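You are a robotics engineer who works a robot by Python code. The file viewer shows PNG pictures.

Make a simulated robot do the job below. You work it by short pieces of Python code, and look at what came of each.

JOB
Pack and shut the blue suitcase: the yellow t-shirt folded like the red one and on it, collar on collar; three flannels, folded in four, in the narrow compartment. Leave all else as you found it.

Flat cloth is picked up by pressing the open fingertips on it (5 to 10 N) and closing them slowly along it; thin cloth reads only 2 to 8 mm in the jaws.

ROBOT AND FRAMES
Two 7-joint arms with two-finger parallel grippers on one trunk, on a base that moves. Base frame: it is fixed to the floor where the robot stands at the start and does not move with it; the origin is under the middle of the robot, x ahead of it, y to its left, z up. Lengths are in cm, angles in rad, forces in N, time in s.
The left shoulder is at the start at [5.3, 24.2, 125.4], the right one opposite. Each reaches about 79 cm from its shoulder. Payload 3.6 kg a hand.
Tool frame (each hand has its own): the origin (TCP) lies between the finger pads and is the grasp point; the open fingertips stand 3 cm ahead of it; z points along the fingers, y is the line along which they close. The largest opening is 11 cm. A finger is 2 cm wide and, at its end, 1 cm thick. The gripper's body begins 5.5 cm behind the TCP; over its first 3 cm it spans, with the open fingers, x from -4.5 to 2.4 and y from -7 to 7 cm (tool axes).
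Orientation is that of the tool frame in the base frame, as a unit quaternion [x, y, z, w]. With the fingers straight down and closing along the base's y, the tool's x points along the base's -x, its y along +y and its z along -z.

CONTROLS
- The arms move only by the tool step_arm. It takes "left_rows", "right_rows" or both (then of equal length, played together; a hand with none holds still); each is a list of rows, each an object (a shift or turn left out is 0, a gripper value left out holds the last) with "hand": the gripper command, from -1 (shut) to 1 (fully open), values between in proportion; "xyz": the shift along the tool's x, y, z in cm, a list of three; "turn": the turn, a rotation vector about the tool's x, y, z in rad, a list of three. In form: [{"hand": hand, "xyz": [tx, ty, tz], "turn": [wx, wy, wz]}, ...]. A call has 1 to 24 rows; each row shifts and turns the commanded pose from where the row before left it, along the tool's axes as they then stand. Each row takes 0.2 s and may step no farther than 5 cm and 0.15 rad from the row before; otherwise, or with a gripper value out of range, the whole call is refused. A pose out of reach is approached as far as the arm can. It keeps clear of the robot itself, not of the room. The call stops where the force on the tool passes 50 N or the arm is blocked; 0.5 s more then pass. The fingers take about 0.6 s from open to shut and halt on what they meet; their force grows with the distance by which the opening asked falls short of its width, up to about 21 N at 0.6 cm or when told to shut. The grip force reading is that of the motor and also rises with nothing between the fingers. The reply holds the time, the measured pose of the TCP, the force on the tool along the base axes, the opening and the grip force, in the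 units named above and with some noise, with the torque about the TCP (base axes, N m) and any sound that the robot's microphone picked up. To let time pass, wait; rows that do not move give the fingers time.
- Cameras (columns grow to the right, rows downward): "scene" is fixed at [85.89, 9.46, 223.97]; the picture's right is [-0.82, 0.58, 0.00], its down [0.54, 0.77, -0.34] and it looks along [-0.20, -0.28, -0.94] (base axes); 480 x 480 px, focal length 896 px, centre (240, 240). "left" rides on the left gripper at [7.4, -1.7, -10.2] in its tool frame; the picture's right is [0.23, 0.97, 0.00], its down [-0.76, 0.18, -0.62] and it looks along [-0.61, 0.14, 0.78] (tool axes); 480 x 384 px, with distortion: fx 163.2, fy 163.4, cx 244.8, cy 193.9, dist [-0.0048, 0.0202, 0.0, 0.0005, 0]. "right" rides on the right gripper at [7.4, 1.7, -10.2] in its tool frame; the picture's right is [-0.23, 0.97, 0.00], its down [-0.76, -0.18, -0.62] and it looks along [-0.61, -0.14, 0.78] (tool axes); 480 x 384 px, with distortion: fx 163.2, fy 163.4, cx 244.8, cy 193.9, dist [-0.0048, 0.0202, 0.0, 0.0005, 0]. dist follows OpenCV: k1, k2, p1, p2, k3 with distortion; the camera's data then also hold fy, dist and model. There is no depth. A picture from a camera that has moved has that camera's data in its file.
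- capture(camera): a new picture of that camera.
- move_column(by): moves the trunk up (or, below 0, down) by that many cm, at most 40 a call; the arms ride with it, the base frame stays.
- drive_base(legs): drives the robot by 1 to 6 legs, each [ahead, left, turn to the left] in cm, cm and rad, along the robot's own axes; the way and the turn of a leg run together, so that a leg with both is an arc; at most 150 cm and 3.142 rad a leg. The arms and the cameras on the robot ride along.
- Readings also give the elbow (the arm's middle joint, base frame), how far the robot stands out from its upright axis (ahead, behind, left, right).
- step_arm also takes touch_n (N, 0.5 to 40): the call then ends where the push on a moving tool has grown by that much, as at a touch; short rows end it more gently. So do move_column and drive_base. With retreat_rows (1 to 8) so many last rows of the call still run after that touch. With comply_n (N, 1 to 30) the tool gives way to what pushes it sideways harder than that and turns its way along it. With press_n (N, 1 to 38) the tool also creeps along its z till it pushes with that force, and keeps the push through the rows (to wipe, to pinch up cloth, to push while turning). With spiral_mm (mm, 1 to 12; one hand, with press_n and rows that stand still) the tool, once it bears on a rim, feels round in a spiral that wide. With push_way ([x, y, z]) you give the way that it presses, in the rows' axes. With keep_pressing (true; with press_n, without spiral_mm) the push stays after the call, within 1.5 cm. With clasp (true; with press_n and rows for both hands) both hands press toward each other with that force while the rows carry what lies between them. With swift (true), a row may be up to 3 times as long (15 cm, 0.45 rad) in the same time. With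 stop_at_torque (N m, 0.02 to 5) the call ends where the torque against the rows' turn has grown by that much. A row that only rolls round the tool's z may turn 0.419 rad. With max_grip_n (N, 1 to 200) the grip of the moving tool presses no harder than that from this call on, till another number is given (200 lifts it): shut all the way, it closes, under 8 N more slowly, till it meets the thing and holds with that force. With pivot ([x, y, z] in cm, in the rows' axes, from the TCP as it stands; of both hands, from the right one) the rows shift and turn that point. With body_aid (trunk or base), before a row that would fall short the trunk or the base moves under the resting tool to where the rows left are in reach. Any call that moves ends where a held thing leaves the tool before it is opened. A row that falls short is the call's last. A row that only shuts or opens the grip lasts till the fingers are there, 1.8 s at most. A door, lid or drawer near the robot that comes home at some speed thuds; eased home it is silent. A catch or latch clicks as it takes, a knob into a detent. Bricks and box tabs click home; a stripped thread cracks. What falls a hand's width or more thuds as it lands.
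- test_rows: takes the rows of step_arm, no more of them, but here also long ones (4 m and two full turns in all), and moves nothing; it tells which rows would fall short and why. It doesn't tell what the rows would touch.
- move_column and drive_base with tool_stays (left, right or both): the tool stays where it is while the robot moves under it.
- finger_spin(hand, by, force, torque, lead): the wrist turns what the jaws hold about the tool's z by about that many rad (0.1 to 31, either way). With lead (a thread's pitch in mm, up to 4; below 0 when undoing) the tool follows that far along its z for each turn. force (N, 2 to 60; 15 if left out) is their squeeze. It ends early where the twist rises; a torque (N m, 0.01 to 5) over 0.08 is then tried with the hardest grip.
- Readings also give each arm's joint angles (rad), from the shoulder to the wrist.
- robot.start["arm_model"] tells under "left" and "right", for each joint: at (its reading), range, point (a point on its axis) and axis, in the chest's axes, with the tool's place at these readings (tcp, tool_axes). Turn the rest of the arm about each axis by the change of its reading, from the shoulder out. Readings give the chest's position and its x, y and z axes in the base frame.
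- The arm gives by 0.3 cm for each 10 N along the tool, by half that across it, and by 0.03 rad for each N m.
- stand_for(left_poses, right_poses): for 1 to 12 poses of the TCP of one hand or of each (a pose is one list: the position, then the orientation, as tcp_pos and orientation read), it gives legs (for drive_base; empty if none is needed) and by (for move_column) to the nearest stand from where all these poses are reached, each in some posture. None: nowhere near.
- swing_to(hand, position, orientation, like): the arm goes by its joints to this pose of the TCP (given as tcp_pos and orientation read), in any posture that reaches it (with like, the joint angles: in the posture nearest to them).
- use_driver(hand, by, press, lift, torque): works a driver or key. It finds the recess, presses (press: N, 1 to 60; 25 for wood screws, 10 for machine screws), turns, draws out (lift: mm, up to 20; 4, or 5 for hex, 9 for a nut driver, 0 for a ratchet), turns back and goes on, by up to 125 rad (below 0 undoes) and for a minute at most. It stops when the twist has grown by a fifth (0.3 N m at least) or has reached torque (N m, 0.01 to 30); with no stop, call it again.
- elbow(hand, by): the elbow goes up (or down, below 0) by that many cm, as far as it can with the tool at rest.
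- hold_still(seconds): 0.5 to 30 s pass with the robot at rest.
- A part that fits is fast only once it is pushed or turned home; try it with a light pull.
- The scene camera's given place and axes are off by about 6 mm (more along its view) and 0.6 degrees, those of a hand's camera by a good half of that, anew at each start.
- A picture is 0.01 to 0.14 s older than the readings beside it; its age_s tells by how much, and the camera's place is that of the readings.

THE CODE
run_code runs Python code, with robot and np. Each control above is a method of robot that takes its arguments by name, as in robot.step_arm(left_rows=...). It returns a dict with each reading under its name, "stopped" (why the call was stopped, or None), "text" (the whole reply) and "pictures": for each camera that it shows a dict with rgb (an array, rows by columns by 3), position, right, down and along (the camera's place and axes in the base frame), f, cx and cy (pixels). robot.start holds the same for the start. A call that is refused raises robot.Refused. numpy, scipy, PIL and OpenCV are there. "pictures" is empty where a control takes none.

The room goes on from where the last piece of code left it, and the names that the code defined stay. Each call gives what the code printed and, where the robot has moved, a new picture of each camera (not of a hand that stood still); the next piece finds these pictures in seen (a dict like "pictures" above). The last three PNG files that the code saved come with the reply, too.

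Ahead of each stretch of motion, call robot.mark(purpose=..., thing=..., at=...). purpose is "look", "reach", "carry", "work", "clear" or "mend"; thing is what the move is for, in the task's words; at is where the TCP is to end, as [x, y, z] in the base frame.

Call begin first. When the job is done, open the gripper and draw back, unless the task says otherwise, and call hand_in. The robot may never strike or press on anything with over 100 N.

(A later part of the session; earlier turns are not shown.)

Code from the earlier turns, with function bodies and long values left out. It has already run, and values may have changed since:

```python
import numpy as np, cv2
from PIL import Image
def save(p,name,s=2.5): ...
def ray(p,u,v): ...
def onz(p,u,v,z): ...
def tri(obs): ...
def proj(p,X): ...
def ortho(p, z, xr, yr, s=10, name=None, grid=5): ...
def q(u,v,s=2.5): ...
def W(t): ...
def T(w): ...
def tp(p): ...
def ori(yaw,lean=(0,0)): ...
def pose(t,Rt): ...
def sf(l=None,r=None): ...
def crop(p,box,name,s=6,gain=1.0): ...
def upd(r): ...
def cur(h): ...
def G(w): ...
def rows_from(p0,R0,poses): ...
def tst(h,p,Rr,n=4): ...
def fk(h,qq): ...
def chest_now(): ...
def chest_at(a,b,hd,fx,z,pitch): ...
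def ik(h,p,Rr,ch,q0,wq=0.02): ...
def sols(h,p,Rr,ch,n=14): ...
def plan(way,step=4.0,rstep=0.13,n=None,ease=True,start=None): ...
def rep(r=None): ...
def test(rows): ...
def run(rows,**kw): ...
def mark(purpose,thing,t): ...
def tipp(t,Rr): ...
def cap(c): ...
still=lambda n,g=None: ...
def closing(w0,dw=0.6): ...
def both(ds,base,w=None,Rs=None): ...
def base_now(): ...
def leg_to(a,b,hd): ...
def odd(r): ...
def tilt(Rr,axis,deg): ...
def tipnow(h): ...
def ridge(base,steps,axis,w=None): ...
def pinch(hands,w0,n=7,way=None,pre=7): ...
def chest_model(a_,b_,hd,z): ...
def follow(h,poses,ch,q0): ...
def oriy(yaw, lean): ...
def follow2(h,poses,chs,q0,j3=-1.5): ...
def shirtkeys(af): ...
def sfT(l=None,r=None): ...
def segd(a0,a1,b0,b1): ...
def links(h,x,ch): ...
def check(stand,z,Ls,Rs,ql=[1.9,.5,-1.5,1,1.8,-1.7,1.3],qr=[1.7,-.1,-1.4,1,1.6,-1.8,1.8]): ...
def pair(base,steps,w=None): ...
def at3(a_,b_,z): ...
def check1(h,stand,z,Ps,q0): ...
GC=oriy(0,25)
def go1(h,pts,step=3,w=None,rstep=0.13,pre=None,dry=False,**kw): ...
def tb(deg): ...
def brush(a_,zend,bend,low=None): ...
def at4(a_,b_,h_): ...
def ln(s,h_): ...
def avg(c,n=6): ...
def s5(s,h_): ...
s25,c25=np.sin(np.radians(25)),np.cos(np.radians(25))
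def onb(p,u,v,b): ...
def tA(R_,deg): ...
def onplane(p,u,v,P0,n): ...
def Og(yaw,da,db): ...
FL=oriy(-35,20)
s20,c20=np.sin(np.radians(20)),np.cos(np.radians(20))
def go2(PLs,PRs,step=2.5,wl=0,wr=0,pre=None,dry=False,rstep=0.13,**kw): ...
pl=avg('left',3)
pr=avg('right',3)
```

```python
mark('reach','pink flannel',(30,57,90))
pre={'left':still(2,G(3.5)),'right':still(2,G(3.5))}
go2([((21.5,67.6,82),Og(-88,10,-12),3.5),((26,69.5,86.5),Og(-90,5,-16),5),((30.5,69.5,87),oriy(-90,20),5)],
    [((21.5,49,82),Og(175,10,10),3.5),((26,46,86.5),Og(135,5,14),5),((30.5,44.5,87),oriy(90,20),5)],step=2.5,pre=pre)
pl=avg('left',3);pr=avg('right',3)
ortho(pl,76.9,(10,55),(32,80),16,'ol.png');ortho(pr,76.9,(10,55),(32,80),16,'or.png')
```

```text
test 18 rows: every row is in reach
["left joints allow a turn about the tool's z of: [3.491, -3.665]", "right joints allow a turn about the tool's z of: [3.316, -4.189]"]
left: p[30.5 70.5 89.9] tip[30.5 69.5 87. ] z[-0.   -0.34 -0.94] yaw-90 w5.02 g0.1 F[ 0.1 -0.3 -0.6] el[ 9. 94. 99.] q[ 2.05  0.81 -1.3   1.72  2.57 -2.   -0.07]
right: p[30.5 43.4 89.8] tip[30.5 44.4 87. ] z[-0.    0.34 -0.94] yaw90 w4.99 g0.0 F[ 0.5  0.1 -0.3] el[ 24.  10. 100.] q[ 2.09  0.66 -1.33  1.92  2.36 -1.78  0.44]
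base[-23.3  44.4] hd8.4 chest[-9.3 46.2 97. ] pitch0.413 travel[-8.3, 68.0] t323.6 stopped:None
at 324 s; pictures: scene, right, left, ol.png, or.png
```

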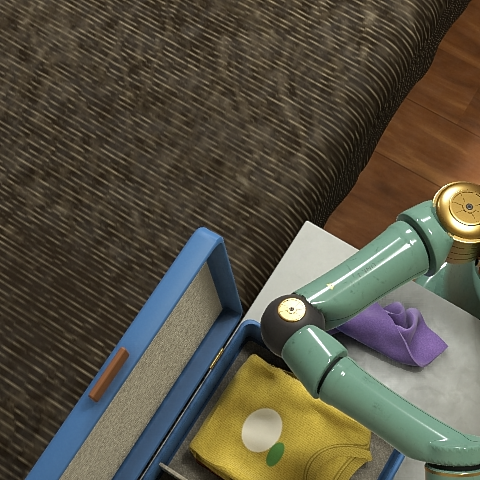

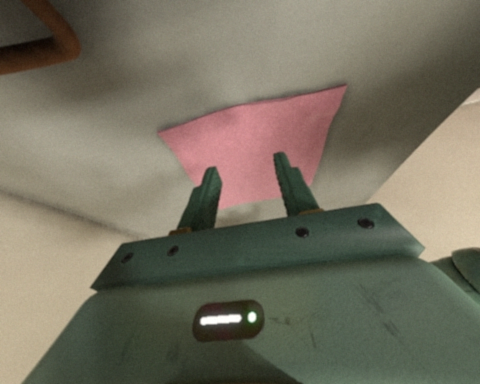

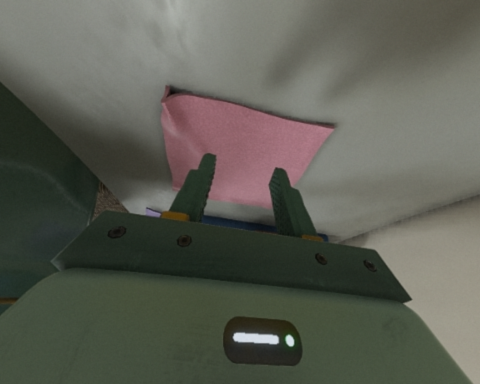

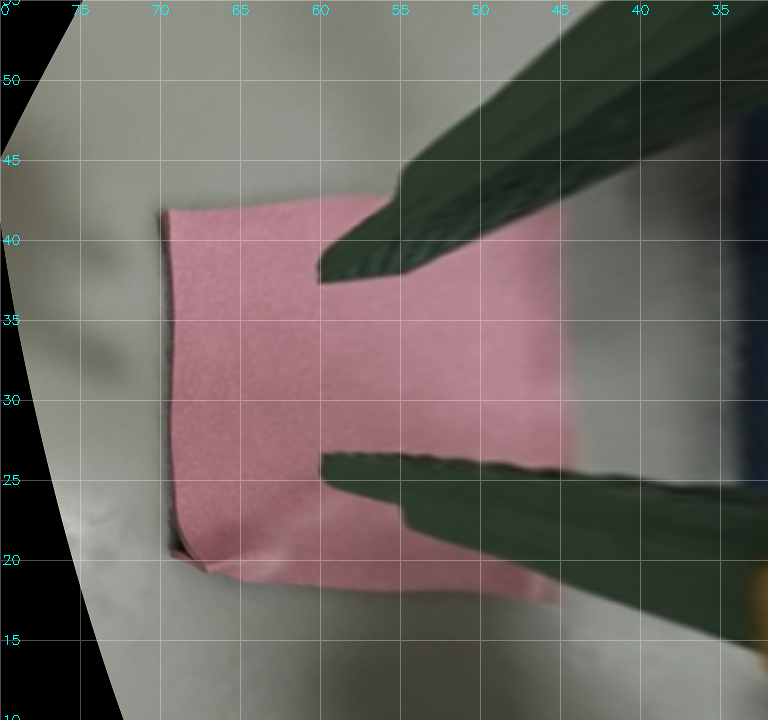

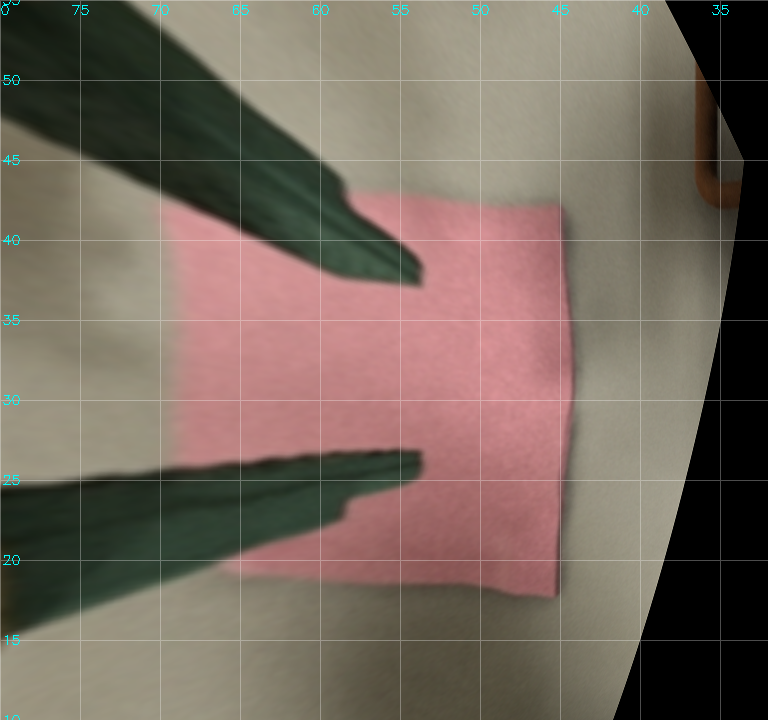

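```python
RL,RR=oriy(-90,20),oriy(90,20)
mark('work','pink flannel',(30,57,79.6))
go2([((29.85,66.0,77.5),RL)],[((30.05,47.8,77.5),RR)],step=2.5,wl=5,wr=5)
r=run({'left_rows':still(6)+closing(5),'right_rows':still(6)+closing(5)},press_n=7.5,push_way=[s20,0,c20])
pl=avg('left',2);pr=avg('right',2)
ortho(pl,76.9,(10,55),(32,80),16,'ol.png');ortho(pr,76.9,(10,55),(32,80),16,'or.png')
```

```text
test 5 rows: every row is in reach
["left joints allow a turn about the tool's z of: [3.491, -3.84]", "right joints allow a turn about the tool's z of: [3.491, -4.014]"]
left: p[29.9 67.  80.3] tip[29.9 66.  77.5] z[ 0.   -0.34 -0.94] yaw-90 w5.02 g0.0 F[ 0.2 -0.2 -0.5] el[10. 94. 93.] q[ 1.82  0.78 -1.29  1.84  2.27 -1.79 -0.11]
right: p[30.  46.8 80.3] tip[30.  47.8 77.5] z[ 0.    0.34 -0.94] yaw90 w4.99 g0.2 F[ 0.8  0.  -0.2] el[25. 12. 94.] q[ 1.88  0.58 -1.39  1.95  2.05 -1.64  0.43]
base[-23.3  44.4] hd8.4 chest[-9.4 46.2 97. ] pitch0.412 travel[-8.3, 68.0] t325.1 stopped:None
["left joints allow a turn about the tool's z of: [3.491, -3.84]", "right joints allow a turn about the tool's z of: [3.491, -4.014]"]
left: p[29.8 67.  79.6] tip[29.8 66.  76.8] z[ 0.   -0.34 -0.94] yaw-90 w0.72 g12.6 F[-0.2 -0.3  6.1] el[10. 94. 93.] q[ 1.8   0.79 -1.29  1.84  2.25 -1.78 -0.13]
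right: p[30.  46.8 79.5] tip[30.  47.8 76.7] z[ 0.01  0.34 -0.94] yaw90 w0.79 g9.1 F[ 0.5 -0.1  8. ] el[25. 12. 93.] q[ 1.86  0.58 -1.4   1.96  2.02 -1.63  0.43]
base[-23.3  44.4] hd8.4 chest[-9.5 46.2 97. ] pitch0.411 travel[-8.3, 68.0] t333.7 stopped:None
at 334 s; pictures: scene, right, left, ol.png, or.png
```

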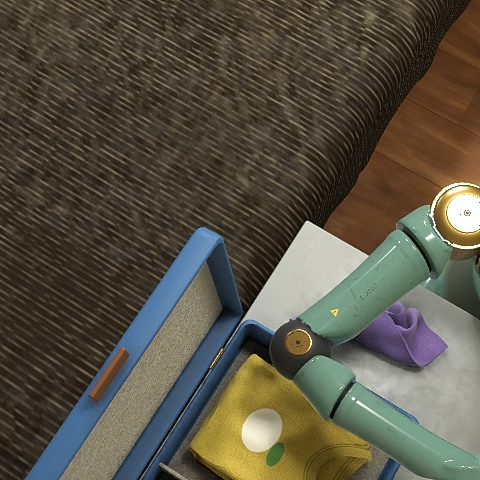

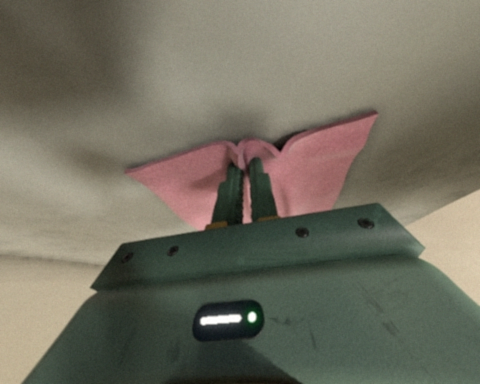

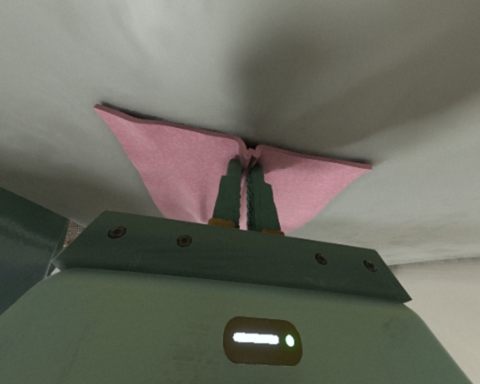

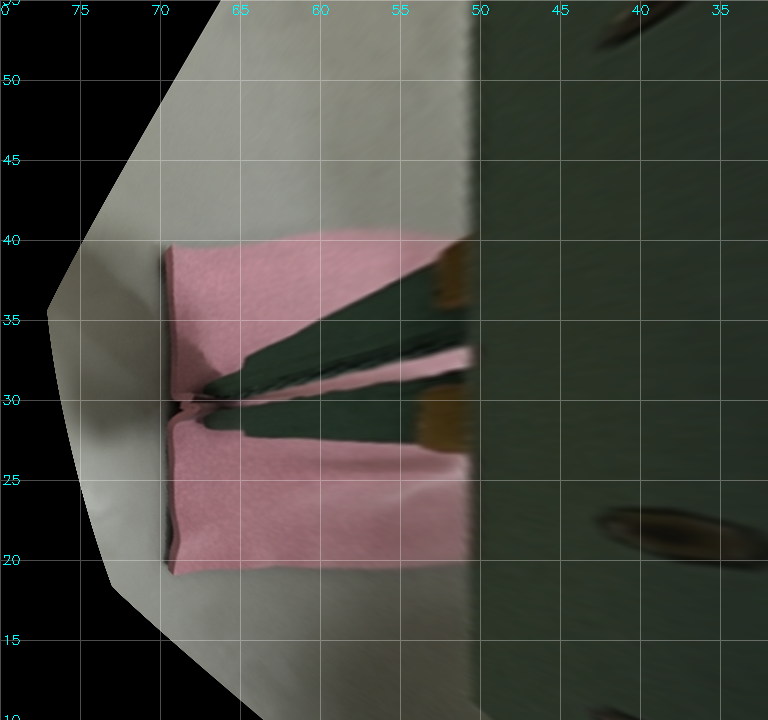

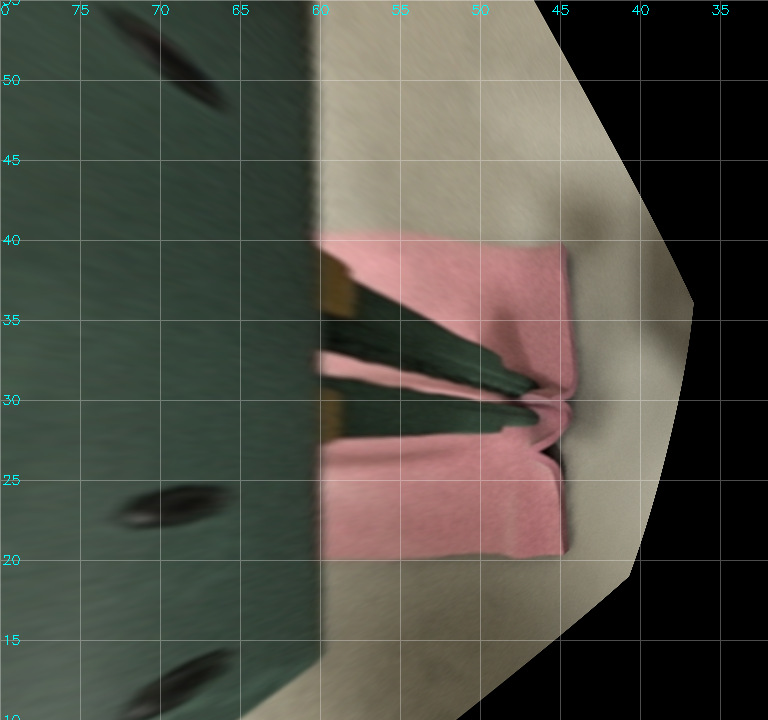

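```python
def both(seq,bl,br,RL,RR,**kw):
    return go2([((a_,bl,z_),tA(RL,t_)) for a_,z_,t_ in seq],[((a_+0.2,br,z_),tA(RR,t_)) for a_,z_,t_ in seq],**kw)
mark('work','pink flannel',(46,57,81))
both([(29.8,82,0),(29,87.5,0),(27.5,90,0)],66.1,47.7,RL,RR,step=2.0)
pl=avg('left',2);pr=avg('right',2)
Image.fromarray(pl['rgb']).resize((960,768),Image.LANCZOS).save('l.png');Image.fromarray(pr['rgb']).resize((960,768),Image.LANCZOS).save('r.png')
both([(31,89,0),(36,85.5,-3),(41,81.3,-8),(45,78.8,-12),(47,78.3,-12)],66.1,47.7,RL,RR,step=1.8,dry=True)
```

```text
test 8 rows: every row is in reach
["left joints allow a turn about the tool's z of: [3.665, -3.491]", "right joints allow a turn about the tool's z of: [3.142, -4.363]"]
left: p[27.5 67.1 92.4] tip[27.5 66.1 89.6] z[ 0.   -0.34 -0.94] yaw-90 w0.72 g12.3 F[ 0.5 -1.3 -0.8] el[  9.  94. 100.] q[ 2.12  0.79 -1.3   1.84  2.62 -1.98  0.06]
right: p[27.7 46.7 92.4] tip[27.8 47.7 89.6] z[ 0.    0.34 -0.94] yaw90 w0.74 g8.5 F[ 0.7  1.2 -0.5] el[ 25.  12. 103.] q[ 2.19  0.56 -1.34  1.93  2.4  -1.77  0.55]
base[-23.3  44.4] hd8.4 chest[-9.3 46.2 97. ] pitch0.413 travel[-8.3, 68.0] t335.8 stopped:None
test 15 rows: left hand would fall short: row 14, 15 (row 14: the arm is stretched; short by 0.8 cm and 0.0 rad; the last pose is in reach with the trunk moved by -5.0 cm; with body_aid the robot looks for a place from which the rows are in reach)
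at 338 s; pictures: scene, right, left, l.png, r.png
```

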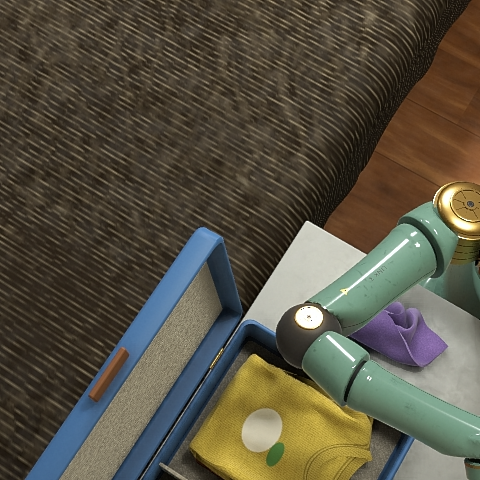

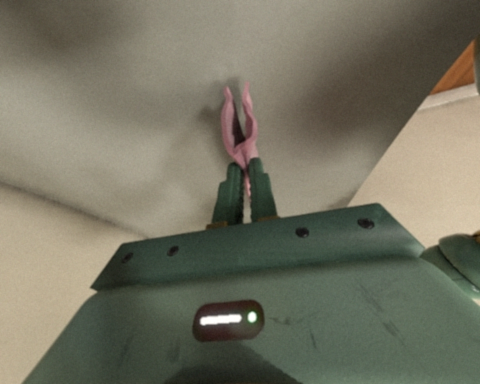

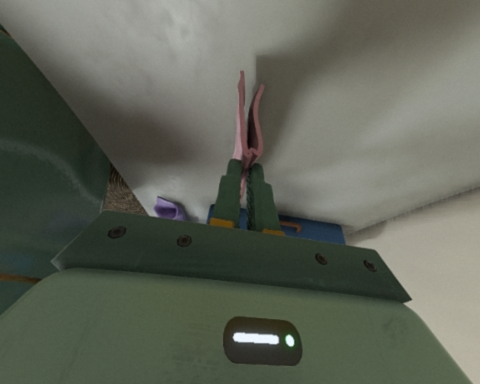

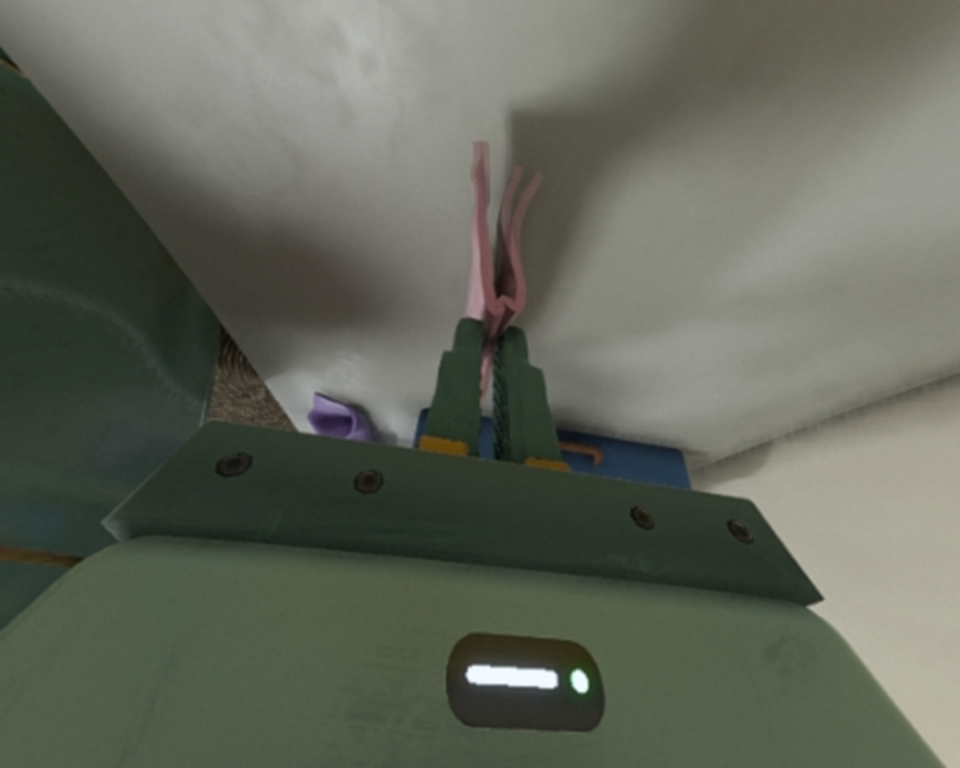

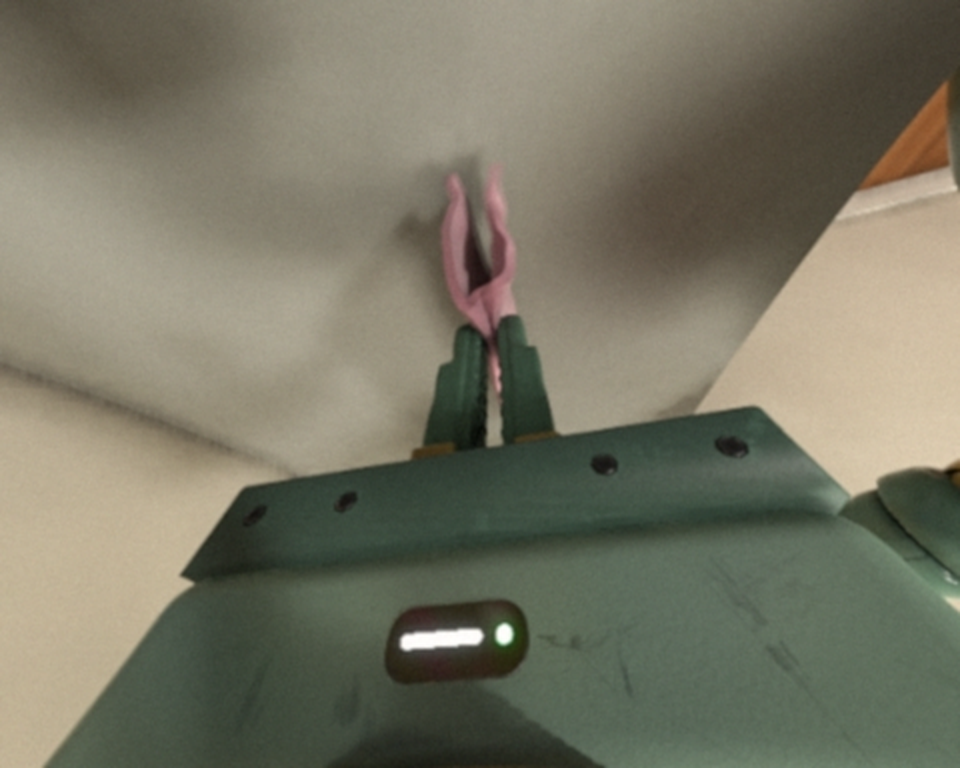

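```python
mark('work','pink flannel',(22,57,81))
both([(36,90.3,0),(44,90.2,4),(40,89,5),(35,86.3,7),(30,82.3,10),(26,79.2,13),(23,78.3,14)],66.1,47.7,RL,RR,step=1.9)
pl=avg('left',2);pr=avg('right',2)
ortho(pl,77.0,(10,55),(32,80),16,'ol.png');ortho(pr,77.0,(10,55),(32,80),16,'or.png')
```

```text
test 25 rows: every row is in reach
["left joints allow a turn about the tool's z of: [3.316, -3.665]", "right joints allow a turn about the tool's z of: [3.316, -3.84]"]
["left joints allow a turn about the tool's z of: [3.142, -3.142]", "right joints allow a turn about the tool's z of: [2.269, -4.189]"]
left: p[22.3 67.1 81.1] tip[23.  66.1 78.3] z[ 0.22 -0.34 -0.91] yaw-95 w0.72 g12.1 F[ 0.4 -2.1 -1.1] el[ 4. 98. 93.] q[ 1.74  1.02 -1.2   2.32  2.01 -1.62  0.02]
right: p[22.5 46.7 81.1] tip[23.1 47.7 78.3] z[ 0.22  0.34 -0.91] yaw95 w0.72 g7.4 F[ 0.6  2.2 -0.4] el[25. 12. 96.] q[ 1.97  0.57 -1.48  2.35  1.79 -1.66  0.83]
base[-23.3  44.4] hd8.4 chest[-9.4 46.2 97. ] pitch0.413 travel[-8.3, 68.0] t344.1 stopped:None
at 344 s; pictures: scene, right, left, ol.png, or.png
```

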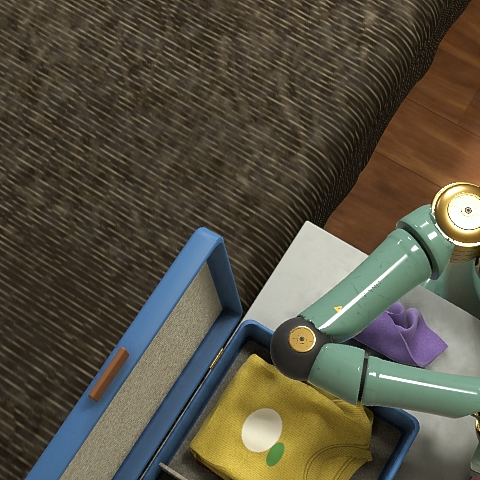

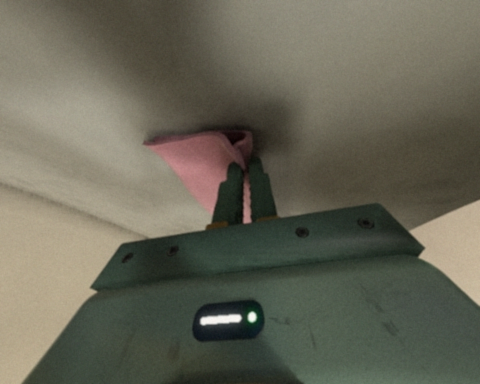

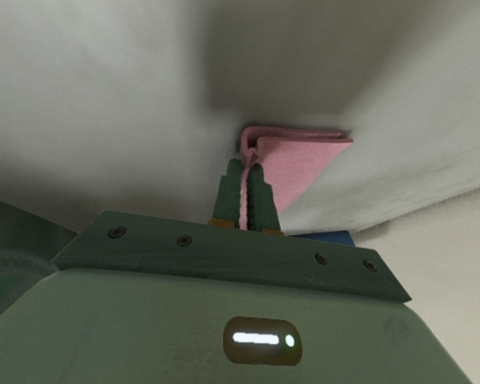

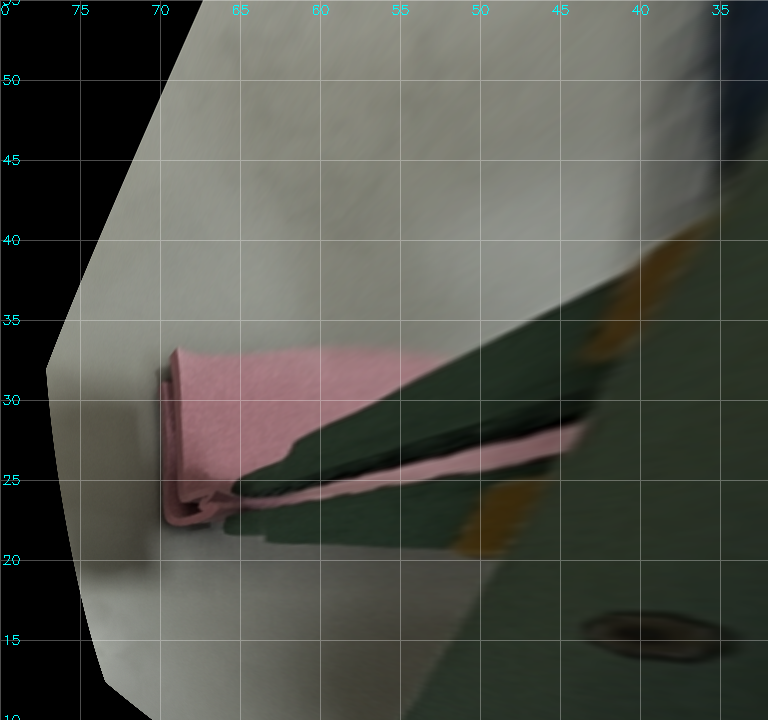

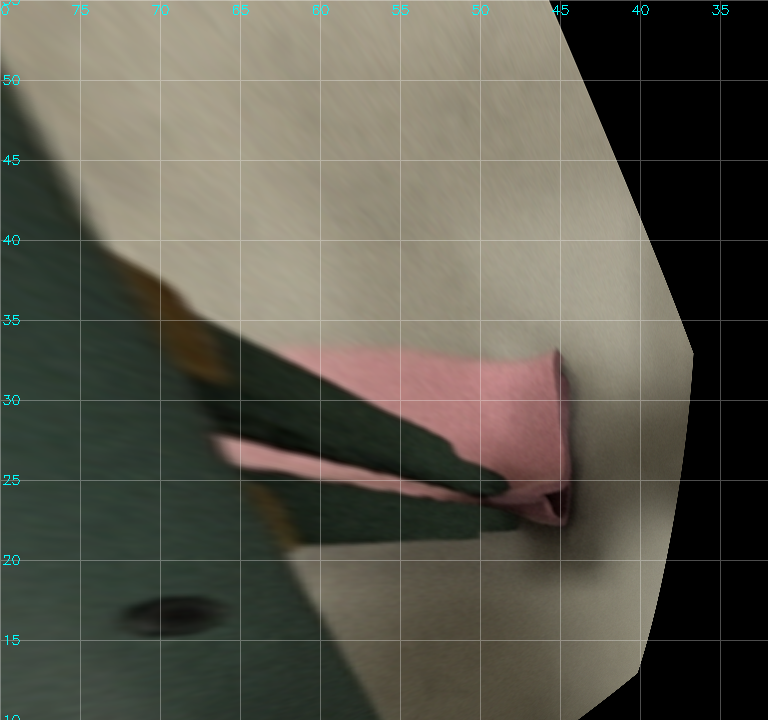

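```python
mark('reach','pink flannel',(24,56.5,88))
pre={'left':still(2,G(3.5)),'right':still(2,G(3.5))}
go2([((22.5,67.2,82),tA(RL,10),3.5),((21,74,87),oriy(-70,20),5),((20,79,89),oriy(-55,22),5)],
    [((22.7,46.6,82),tA(RR,10),3.5),((23.5,50,86.5),oriy(45,22),6.5),((25,56.5,85),GC,6.5)],step=2.5,pre=pre)
pl=avg('left',3);pr=avg('right',3)
ortho(pl,77.0,(10,45),(37,77),20,'ol.png');ortho(pr,77.0,(10,45),(37,77),20,'or.png')
```

```text
test 18 rows: every row is in reach
["left joints allow a turn about the tool's z of: [3.84, -2.618]", "right joints allow a turn about the tool's z of: [0.698, -6.109]"]
left: p[19.3 80.  91.8] tip[19.9 79.1 89. ] z[ 0.22 -0.31 -0.93] yaw-55 w5.02 g0.1 F[-0.  -0.3 -0.9] el[ -7. 101.  98.] q[ 2.08  1.36 -1.18  2.18  2.57 -1.91  0.4 ]
right: p[23.7 56.5 87.7] tip[25.  56.5 85. ] z[ 0.43  0.   -0.9 ] yaw0 w6.53 g0.0 F[0.3 1.1 0.3] el[ 21.  29. 114.] q[ 2.6  -0.01 -1.79  1.88  2.18 -1.64  2.47]
base[-23.3  44.4] hd8.4 chest[-9.3 46.3 96.9] pitch0.414 travel[-8.3, 68.0] t348.5 stopped:None
at 348 s; pictures: scene, right, left, ol.png, or.png
```

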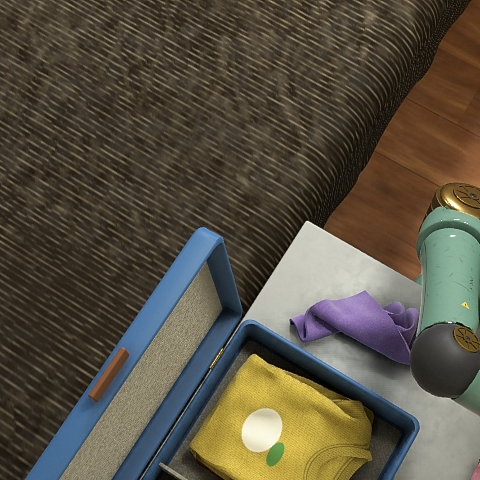

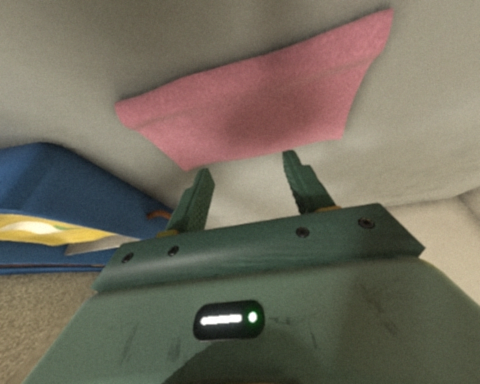

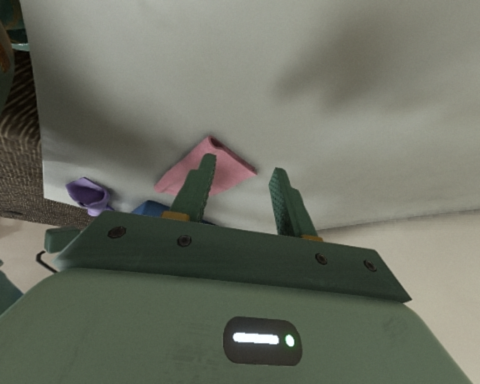

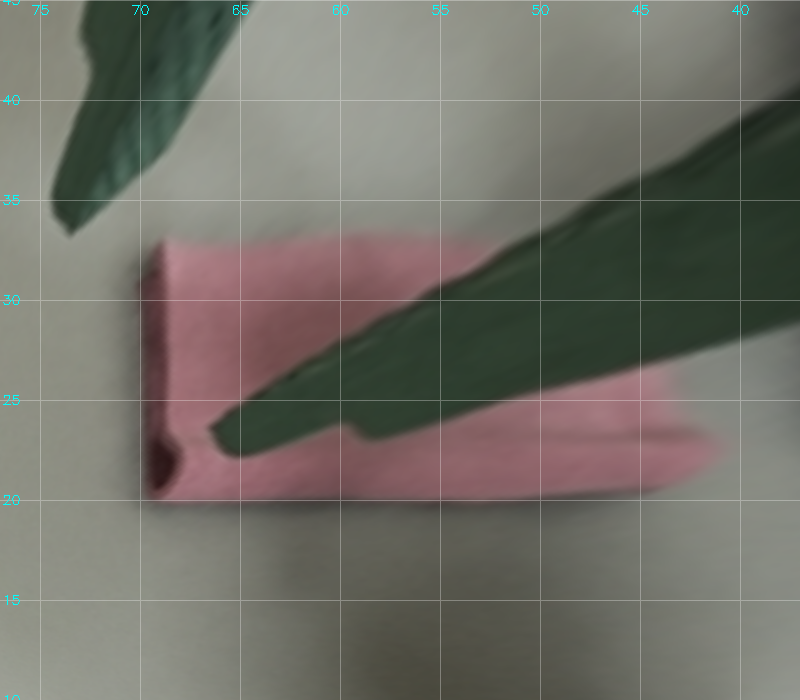

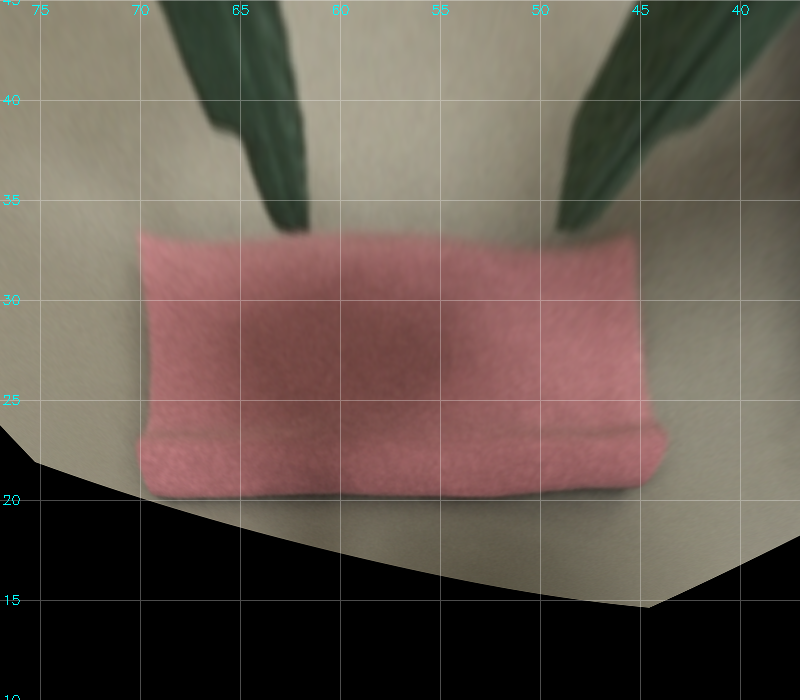

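```python
mark('work','pink flannel',(26,57.4,79.7))
go1('right',[((27.3,57.35,77.9),GC)],step=2.2,w=6.5)
r=run({'right_rows':still(6)+closing(6.5)},press_n=7.5,push_way=[s25,0,c25])
pl=avg('left',2);pr=avg('right',2)
ortho(pr,77.0,(10,45),(37,77),20,'or.png');Image.fromarray(pr['rgb']).resize((960,768),Image.LANCZOS).save('r.png')
```

```text
test 4 rows: every row is in reach
["right joints allow a turn about the tool's z of: [0.873, -5.934]"]
left: p[19.3 80.  91.8] tip[19.9 79.1 89. ] z[ 0.22 -0.31 -0.93] yaw-55 w5.02 g0.2 F[-0.1 -0.4 -1.1] el[ -6. 101.  98.] q[ 2.08  1.36 -1.18  2.17  2.58 -1.92  0.4 ]
right: p[26.  57.3 80.6] tip[27.3 57.3 77.9] z[ 0.42  0.   -0.91] yaw0 w6.53 g0.1 F[0.1 1.3 0.1] el[ 23.  31. 108.] q[ 2.43 -0.04 -1.88  1.84  1.98 -1.57  2.48]
base[-23.3  44.4] hd8.4 chest[-9.3 46.3 96.8] pitch0.416 travel[-8.3, 68.0] t349.7 stopped:None
["right joints allow a turn about the tool's z of: [0.873, -5.934]"]
left: p[19.3 80.  91.8] tip[19.9 79.1 89. ] z[ 0.22 -0.31 -0.93] yaw-55 w5.02 g0.1 F[ 0.1 -0.4 -1.1] el[ -6. 101.  98.] q[ 2.08  1.36 -1.18  2.17  2.58 -1.92  0.4 ]
right: p[25.9 57.4 79.6] tip[27.2 57.4 76.9] z[ 0.42  0.01 -0.91] yaw0 w1.08 g19.6 F[1.6 1.5 7.1] el[ 24.  31. 108.] q[ 2.41 -0.06 -1.9   1.84  1.95 -1.56  2.49]
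base[-23.3  44.4] hd8.4 chest[-9.3 46.3 96.8] pitch0.416 travel[-8.3, 68.0] t353.7 stopped:None
at 354 s; pictures: scene, right, or.png, r.png
```

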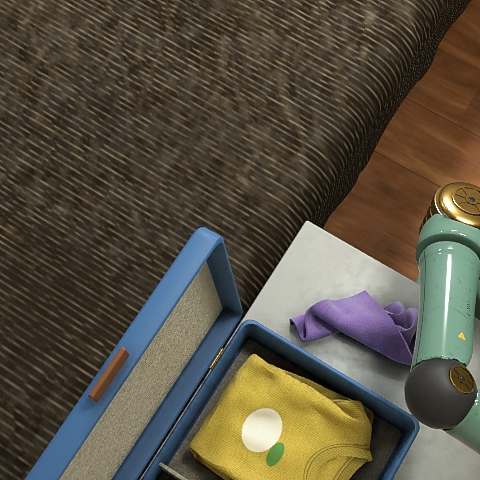

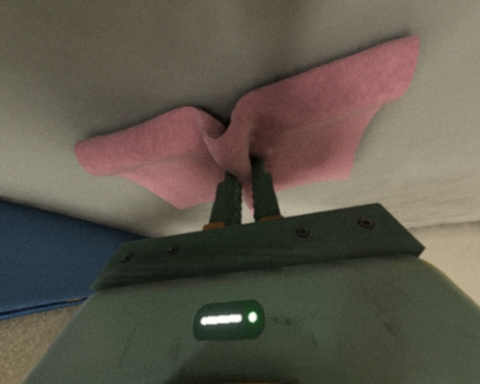

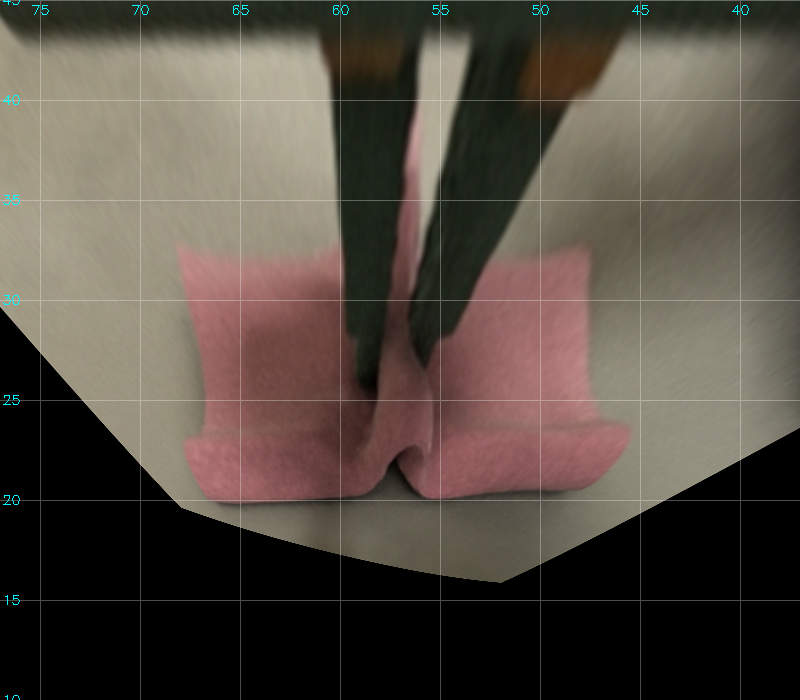

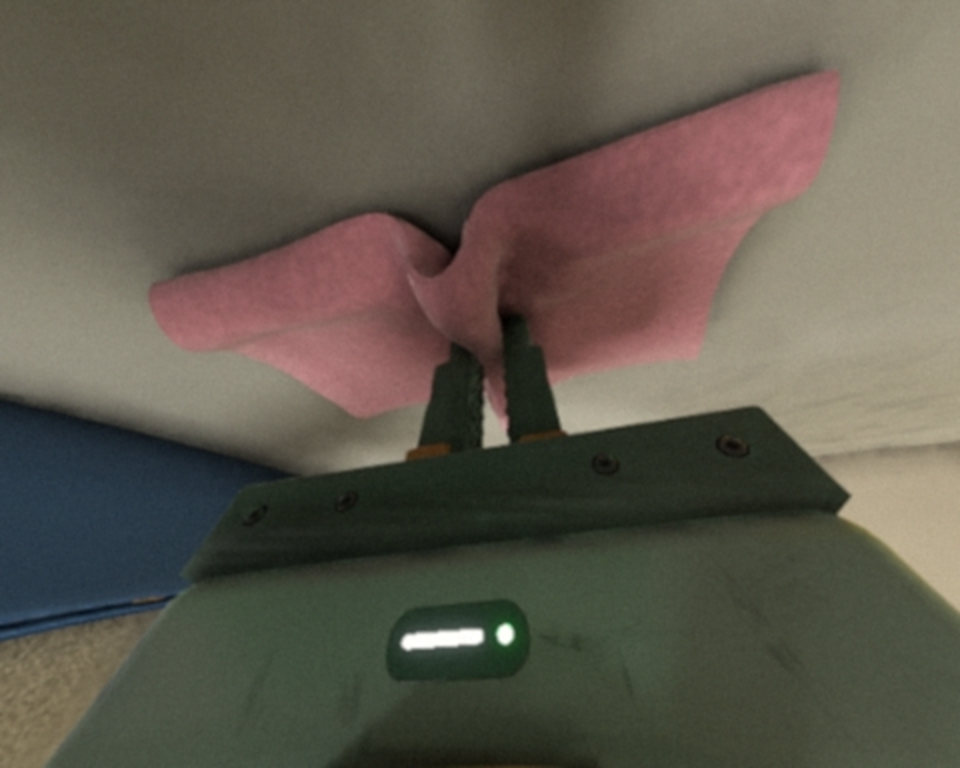

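```python
mark('carry','pink flannel',(50,47,94))
go1('right',[((27.5,57.3,84),GC),((31,56.5,91),GC),((51,47,91.5),GC)],step=2.5,w=0)
pr=avg('right',2)
Image.fromarray(pr['rgb']).resize((960,768),Image.LANCZOS).save('r.png')
```

```text
test 18 rows: every row is in reach
["right joints allow a turn about the tool's z of: [1.745, -4.712]"]
left: p[19.3 80.  91.8] tip[19.9 79.1 89. ] z[ 0.22 -0.31 -0.93] yaw-55 w5.02 g0.0 F[ 0.1 -0.4 -1.1] el[ -6. 101.  98.] q[ 2.08  1.36 -1.18  2.17  2.58 -1.92  0.4 ]
right: p[49.8 46.9 93.9] tip[51.1 46.9 91.2] z[ 0.42 -0.   -0.91] yaw-0 w1.03 g19.4 F[ 0.5  1.  -0.1] el[ 25.  24. 107.] q[ 2.36  0.19 -1.7   1.1   2.1  -1.77  1.6 ]
base[-23.3  44.4] hd8.4 chest[-9.2 46.3 96.8] pitch0.416 travel[-8.2, 68.2] t357.8 stopped:None
at 358 s; pictures: scene, right, r.png
```

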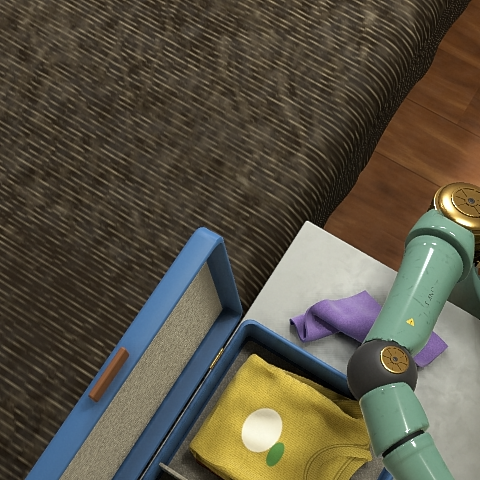

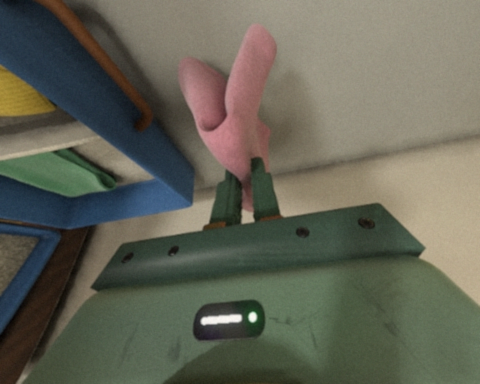

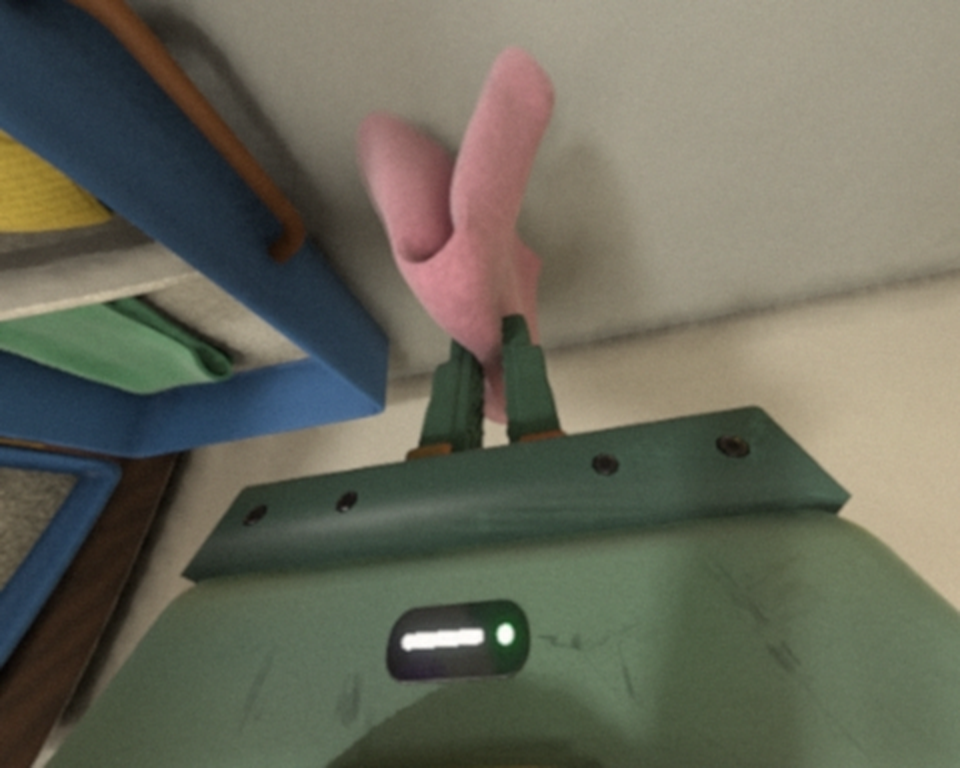

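```python
mark('carry','pink flannel',(57,21.4,82.7))
go1('right',brush(58.2,80.1,20.6),w=0,step=1.8)
pr=avg('right',2)
Image.fromarray(pr['rgb']).resize((960,768),Image.LANCZOS).save('r.png')
ortho(pr,78.5,(40,72),(-2,40),20,'or.png')
```

```text
test 22 rows: every row is in reach
["right joints allow a turn about the tool's z of: [1.92, -4.189]"]
left: p[19.3 80.  91.8] tip[19.9 79.  89. ] z[ 0.22 -0.31 -0.93] yaw-55 w5.02 g0.0 F[ 0.1 -0.4 -1.1] el[ -6. 101.  98.] q[ 2.08  1.36 -1.18  2.17  2.58 -1.92  0.4 ]
right: p[57.  21.3 82.7] tip[58.2 20.6 80.1] z[ 0.42 -0.25 -0.87] yaw7 w1.01 g18.4 F[0.4 1.1 0.9] el[ 25.  10. 100.] q[ 2.15  0.63 -1.76  1.18  1.73 -1.63  1.16]
base[-23.3  44.4] hd8.4 chest[-9.2 46.2 96.8] pitch0.416 travel[-8.2, 68.2] t363.5 stopped:None
at 364 s; pictures: scene, right, r.png, or.png
```

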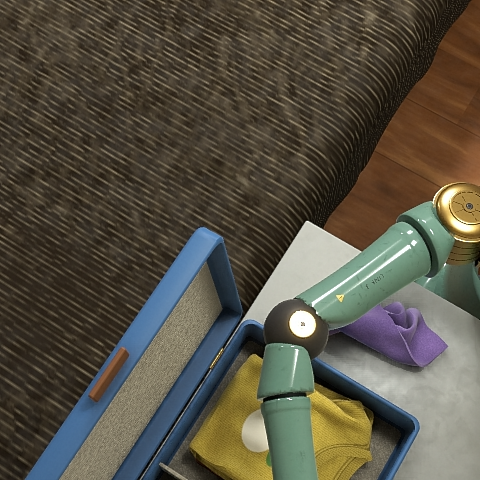

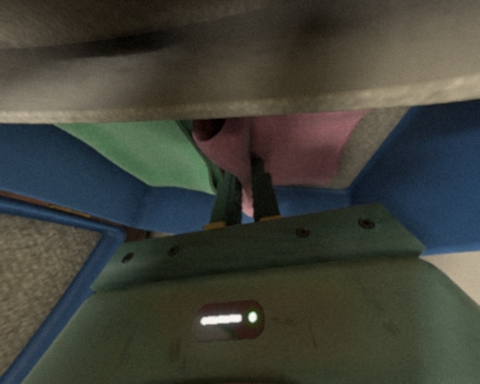

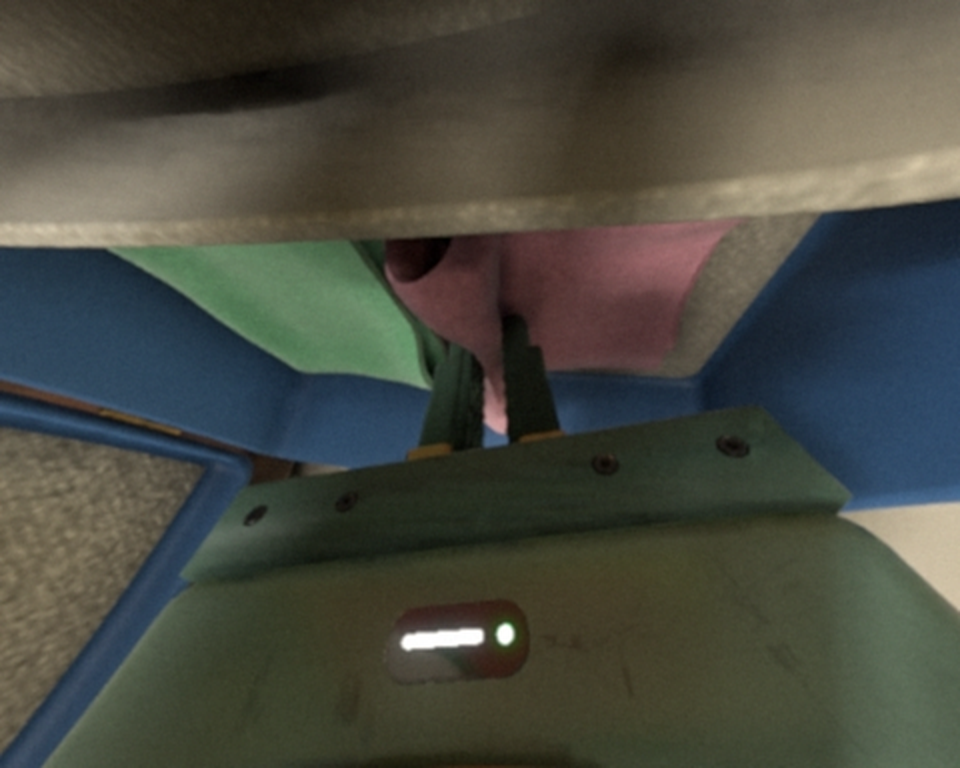

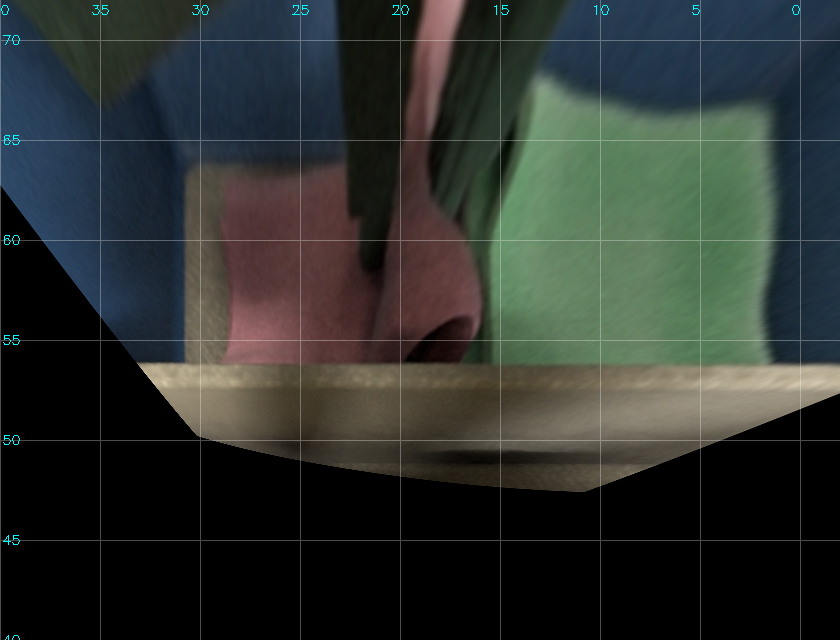

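```python
mark('clear','pink flannel',(55,24,98))
go1('right',[((57.5,20.8,85),tb(12)),((55.5,24,95),oriy(0,14))],w=4,step=2.5,pre=still(2,G(4)))
pr=avg('right',6);PINK2=pr
Image.fromarray(pr['rgb'][30:190,80:320]).resize((1200,800),Image.BICUBIC).save('r.png')
ortho(pr,78.3,(40,72),(-2,40),20,'or.png')
```

```text
test 10 rows: every row is in reach
["right joints allow a turn about the tool's z of: [2.094, -4.363]"]
left: p[19.3 80.  91.8] tip[19.9 79.  89. ] z[ 0.22 -0.31 -0.93] yaw-55 w5.02 g0.1 F[ 0.4 -0.7 -1. ] el[ -6. 101.  98.] q[ 2.08  1.36 -1.18  2.17  2.58 -1.92  0.4 ]
right: p[54.7 24.1 98. ] tip[55.4 24.  95.1] z[ 0.25 -0.   -0.97] yaw0 w4.01 g0.0 F[0.5 0.8 0.3] el[ 24.  15. 107.] q[ 2.38  0.48 -1.65  0.77  2.33 -2.05  1.12]
base[-23.3  44.4] hd8.4 chest[-9.2 46.2 96.8] pitch0.416 travel[-8.2, 68.2] t366.5 stopped:None
at 366 s; pictures: scene, right, r.png, or.png
```

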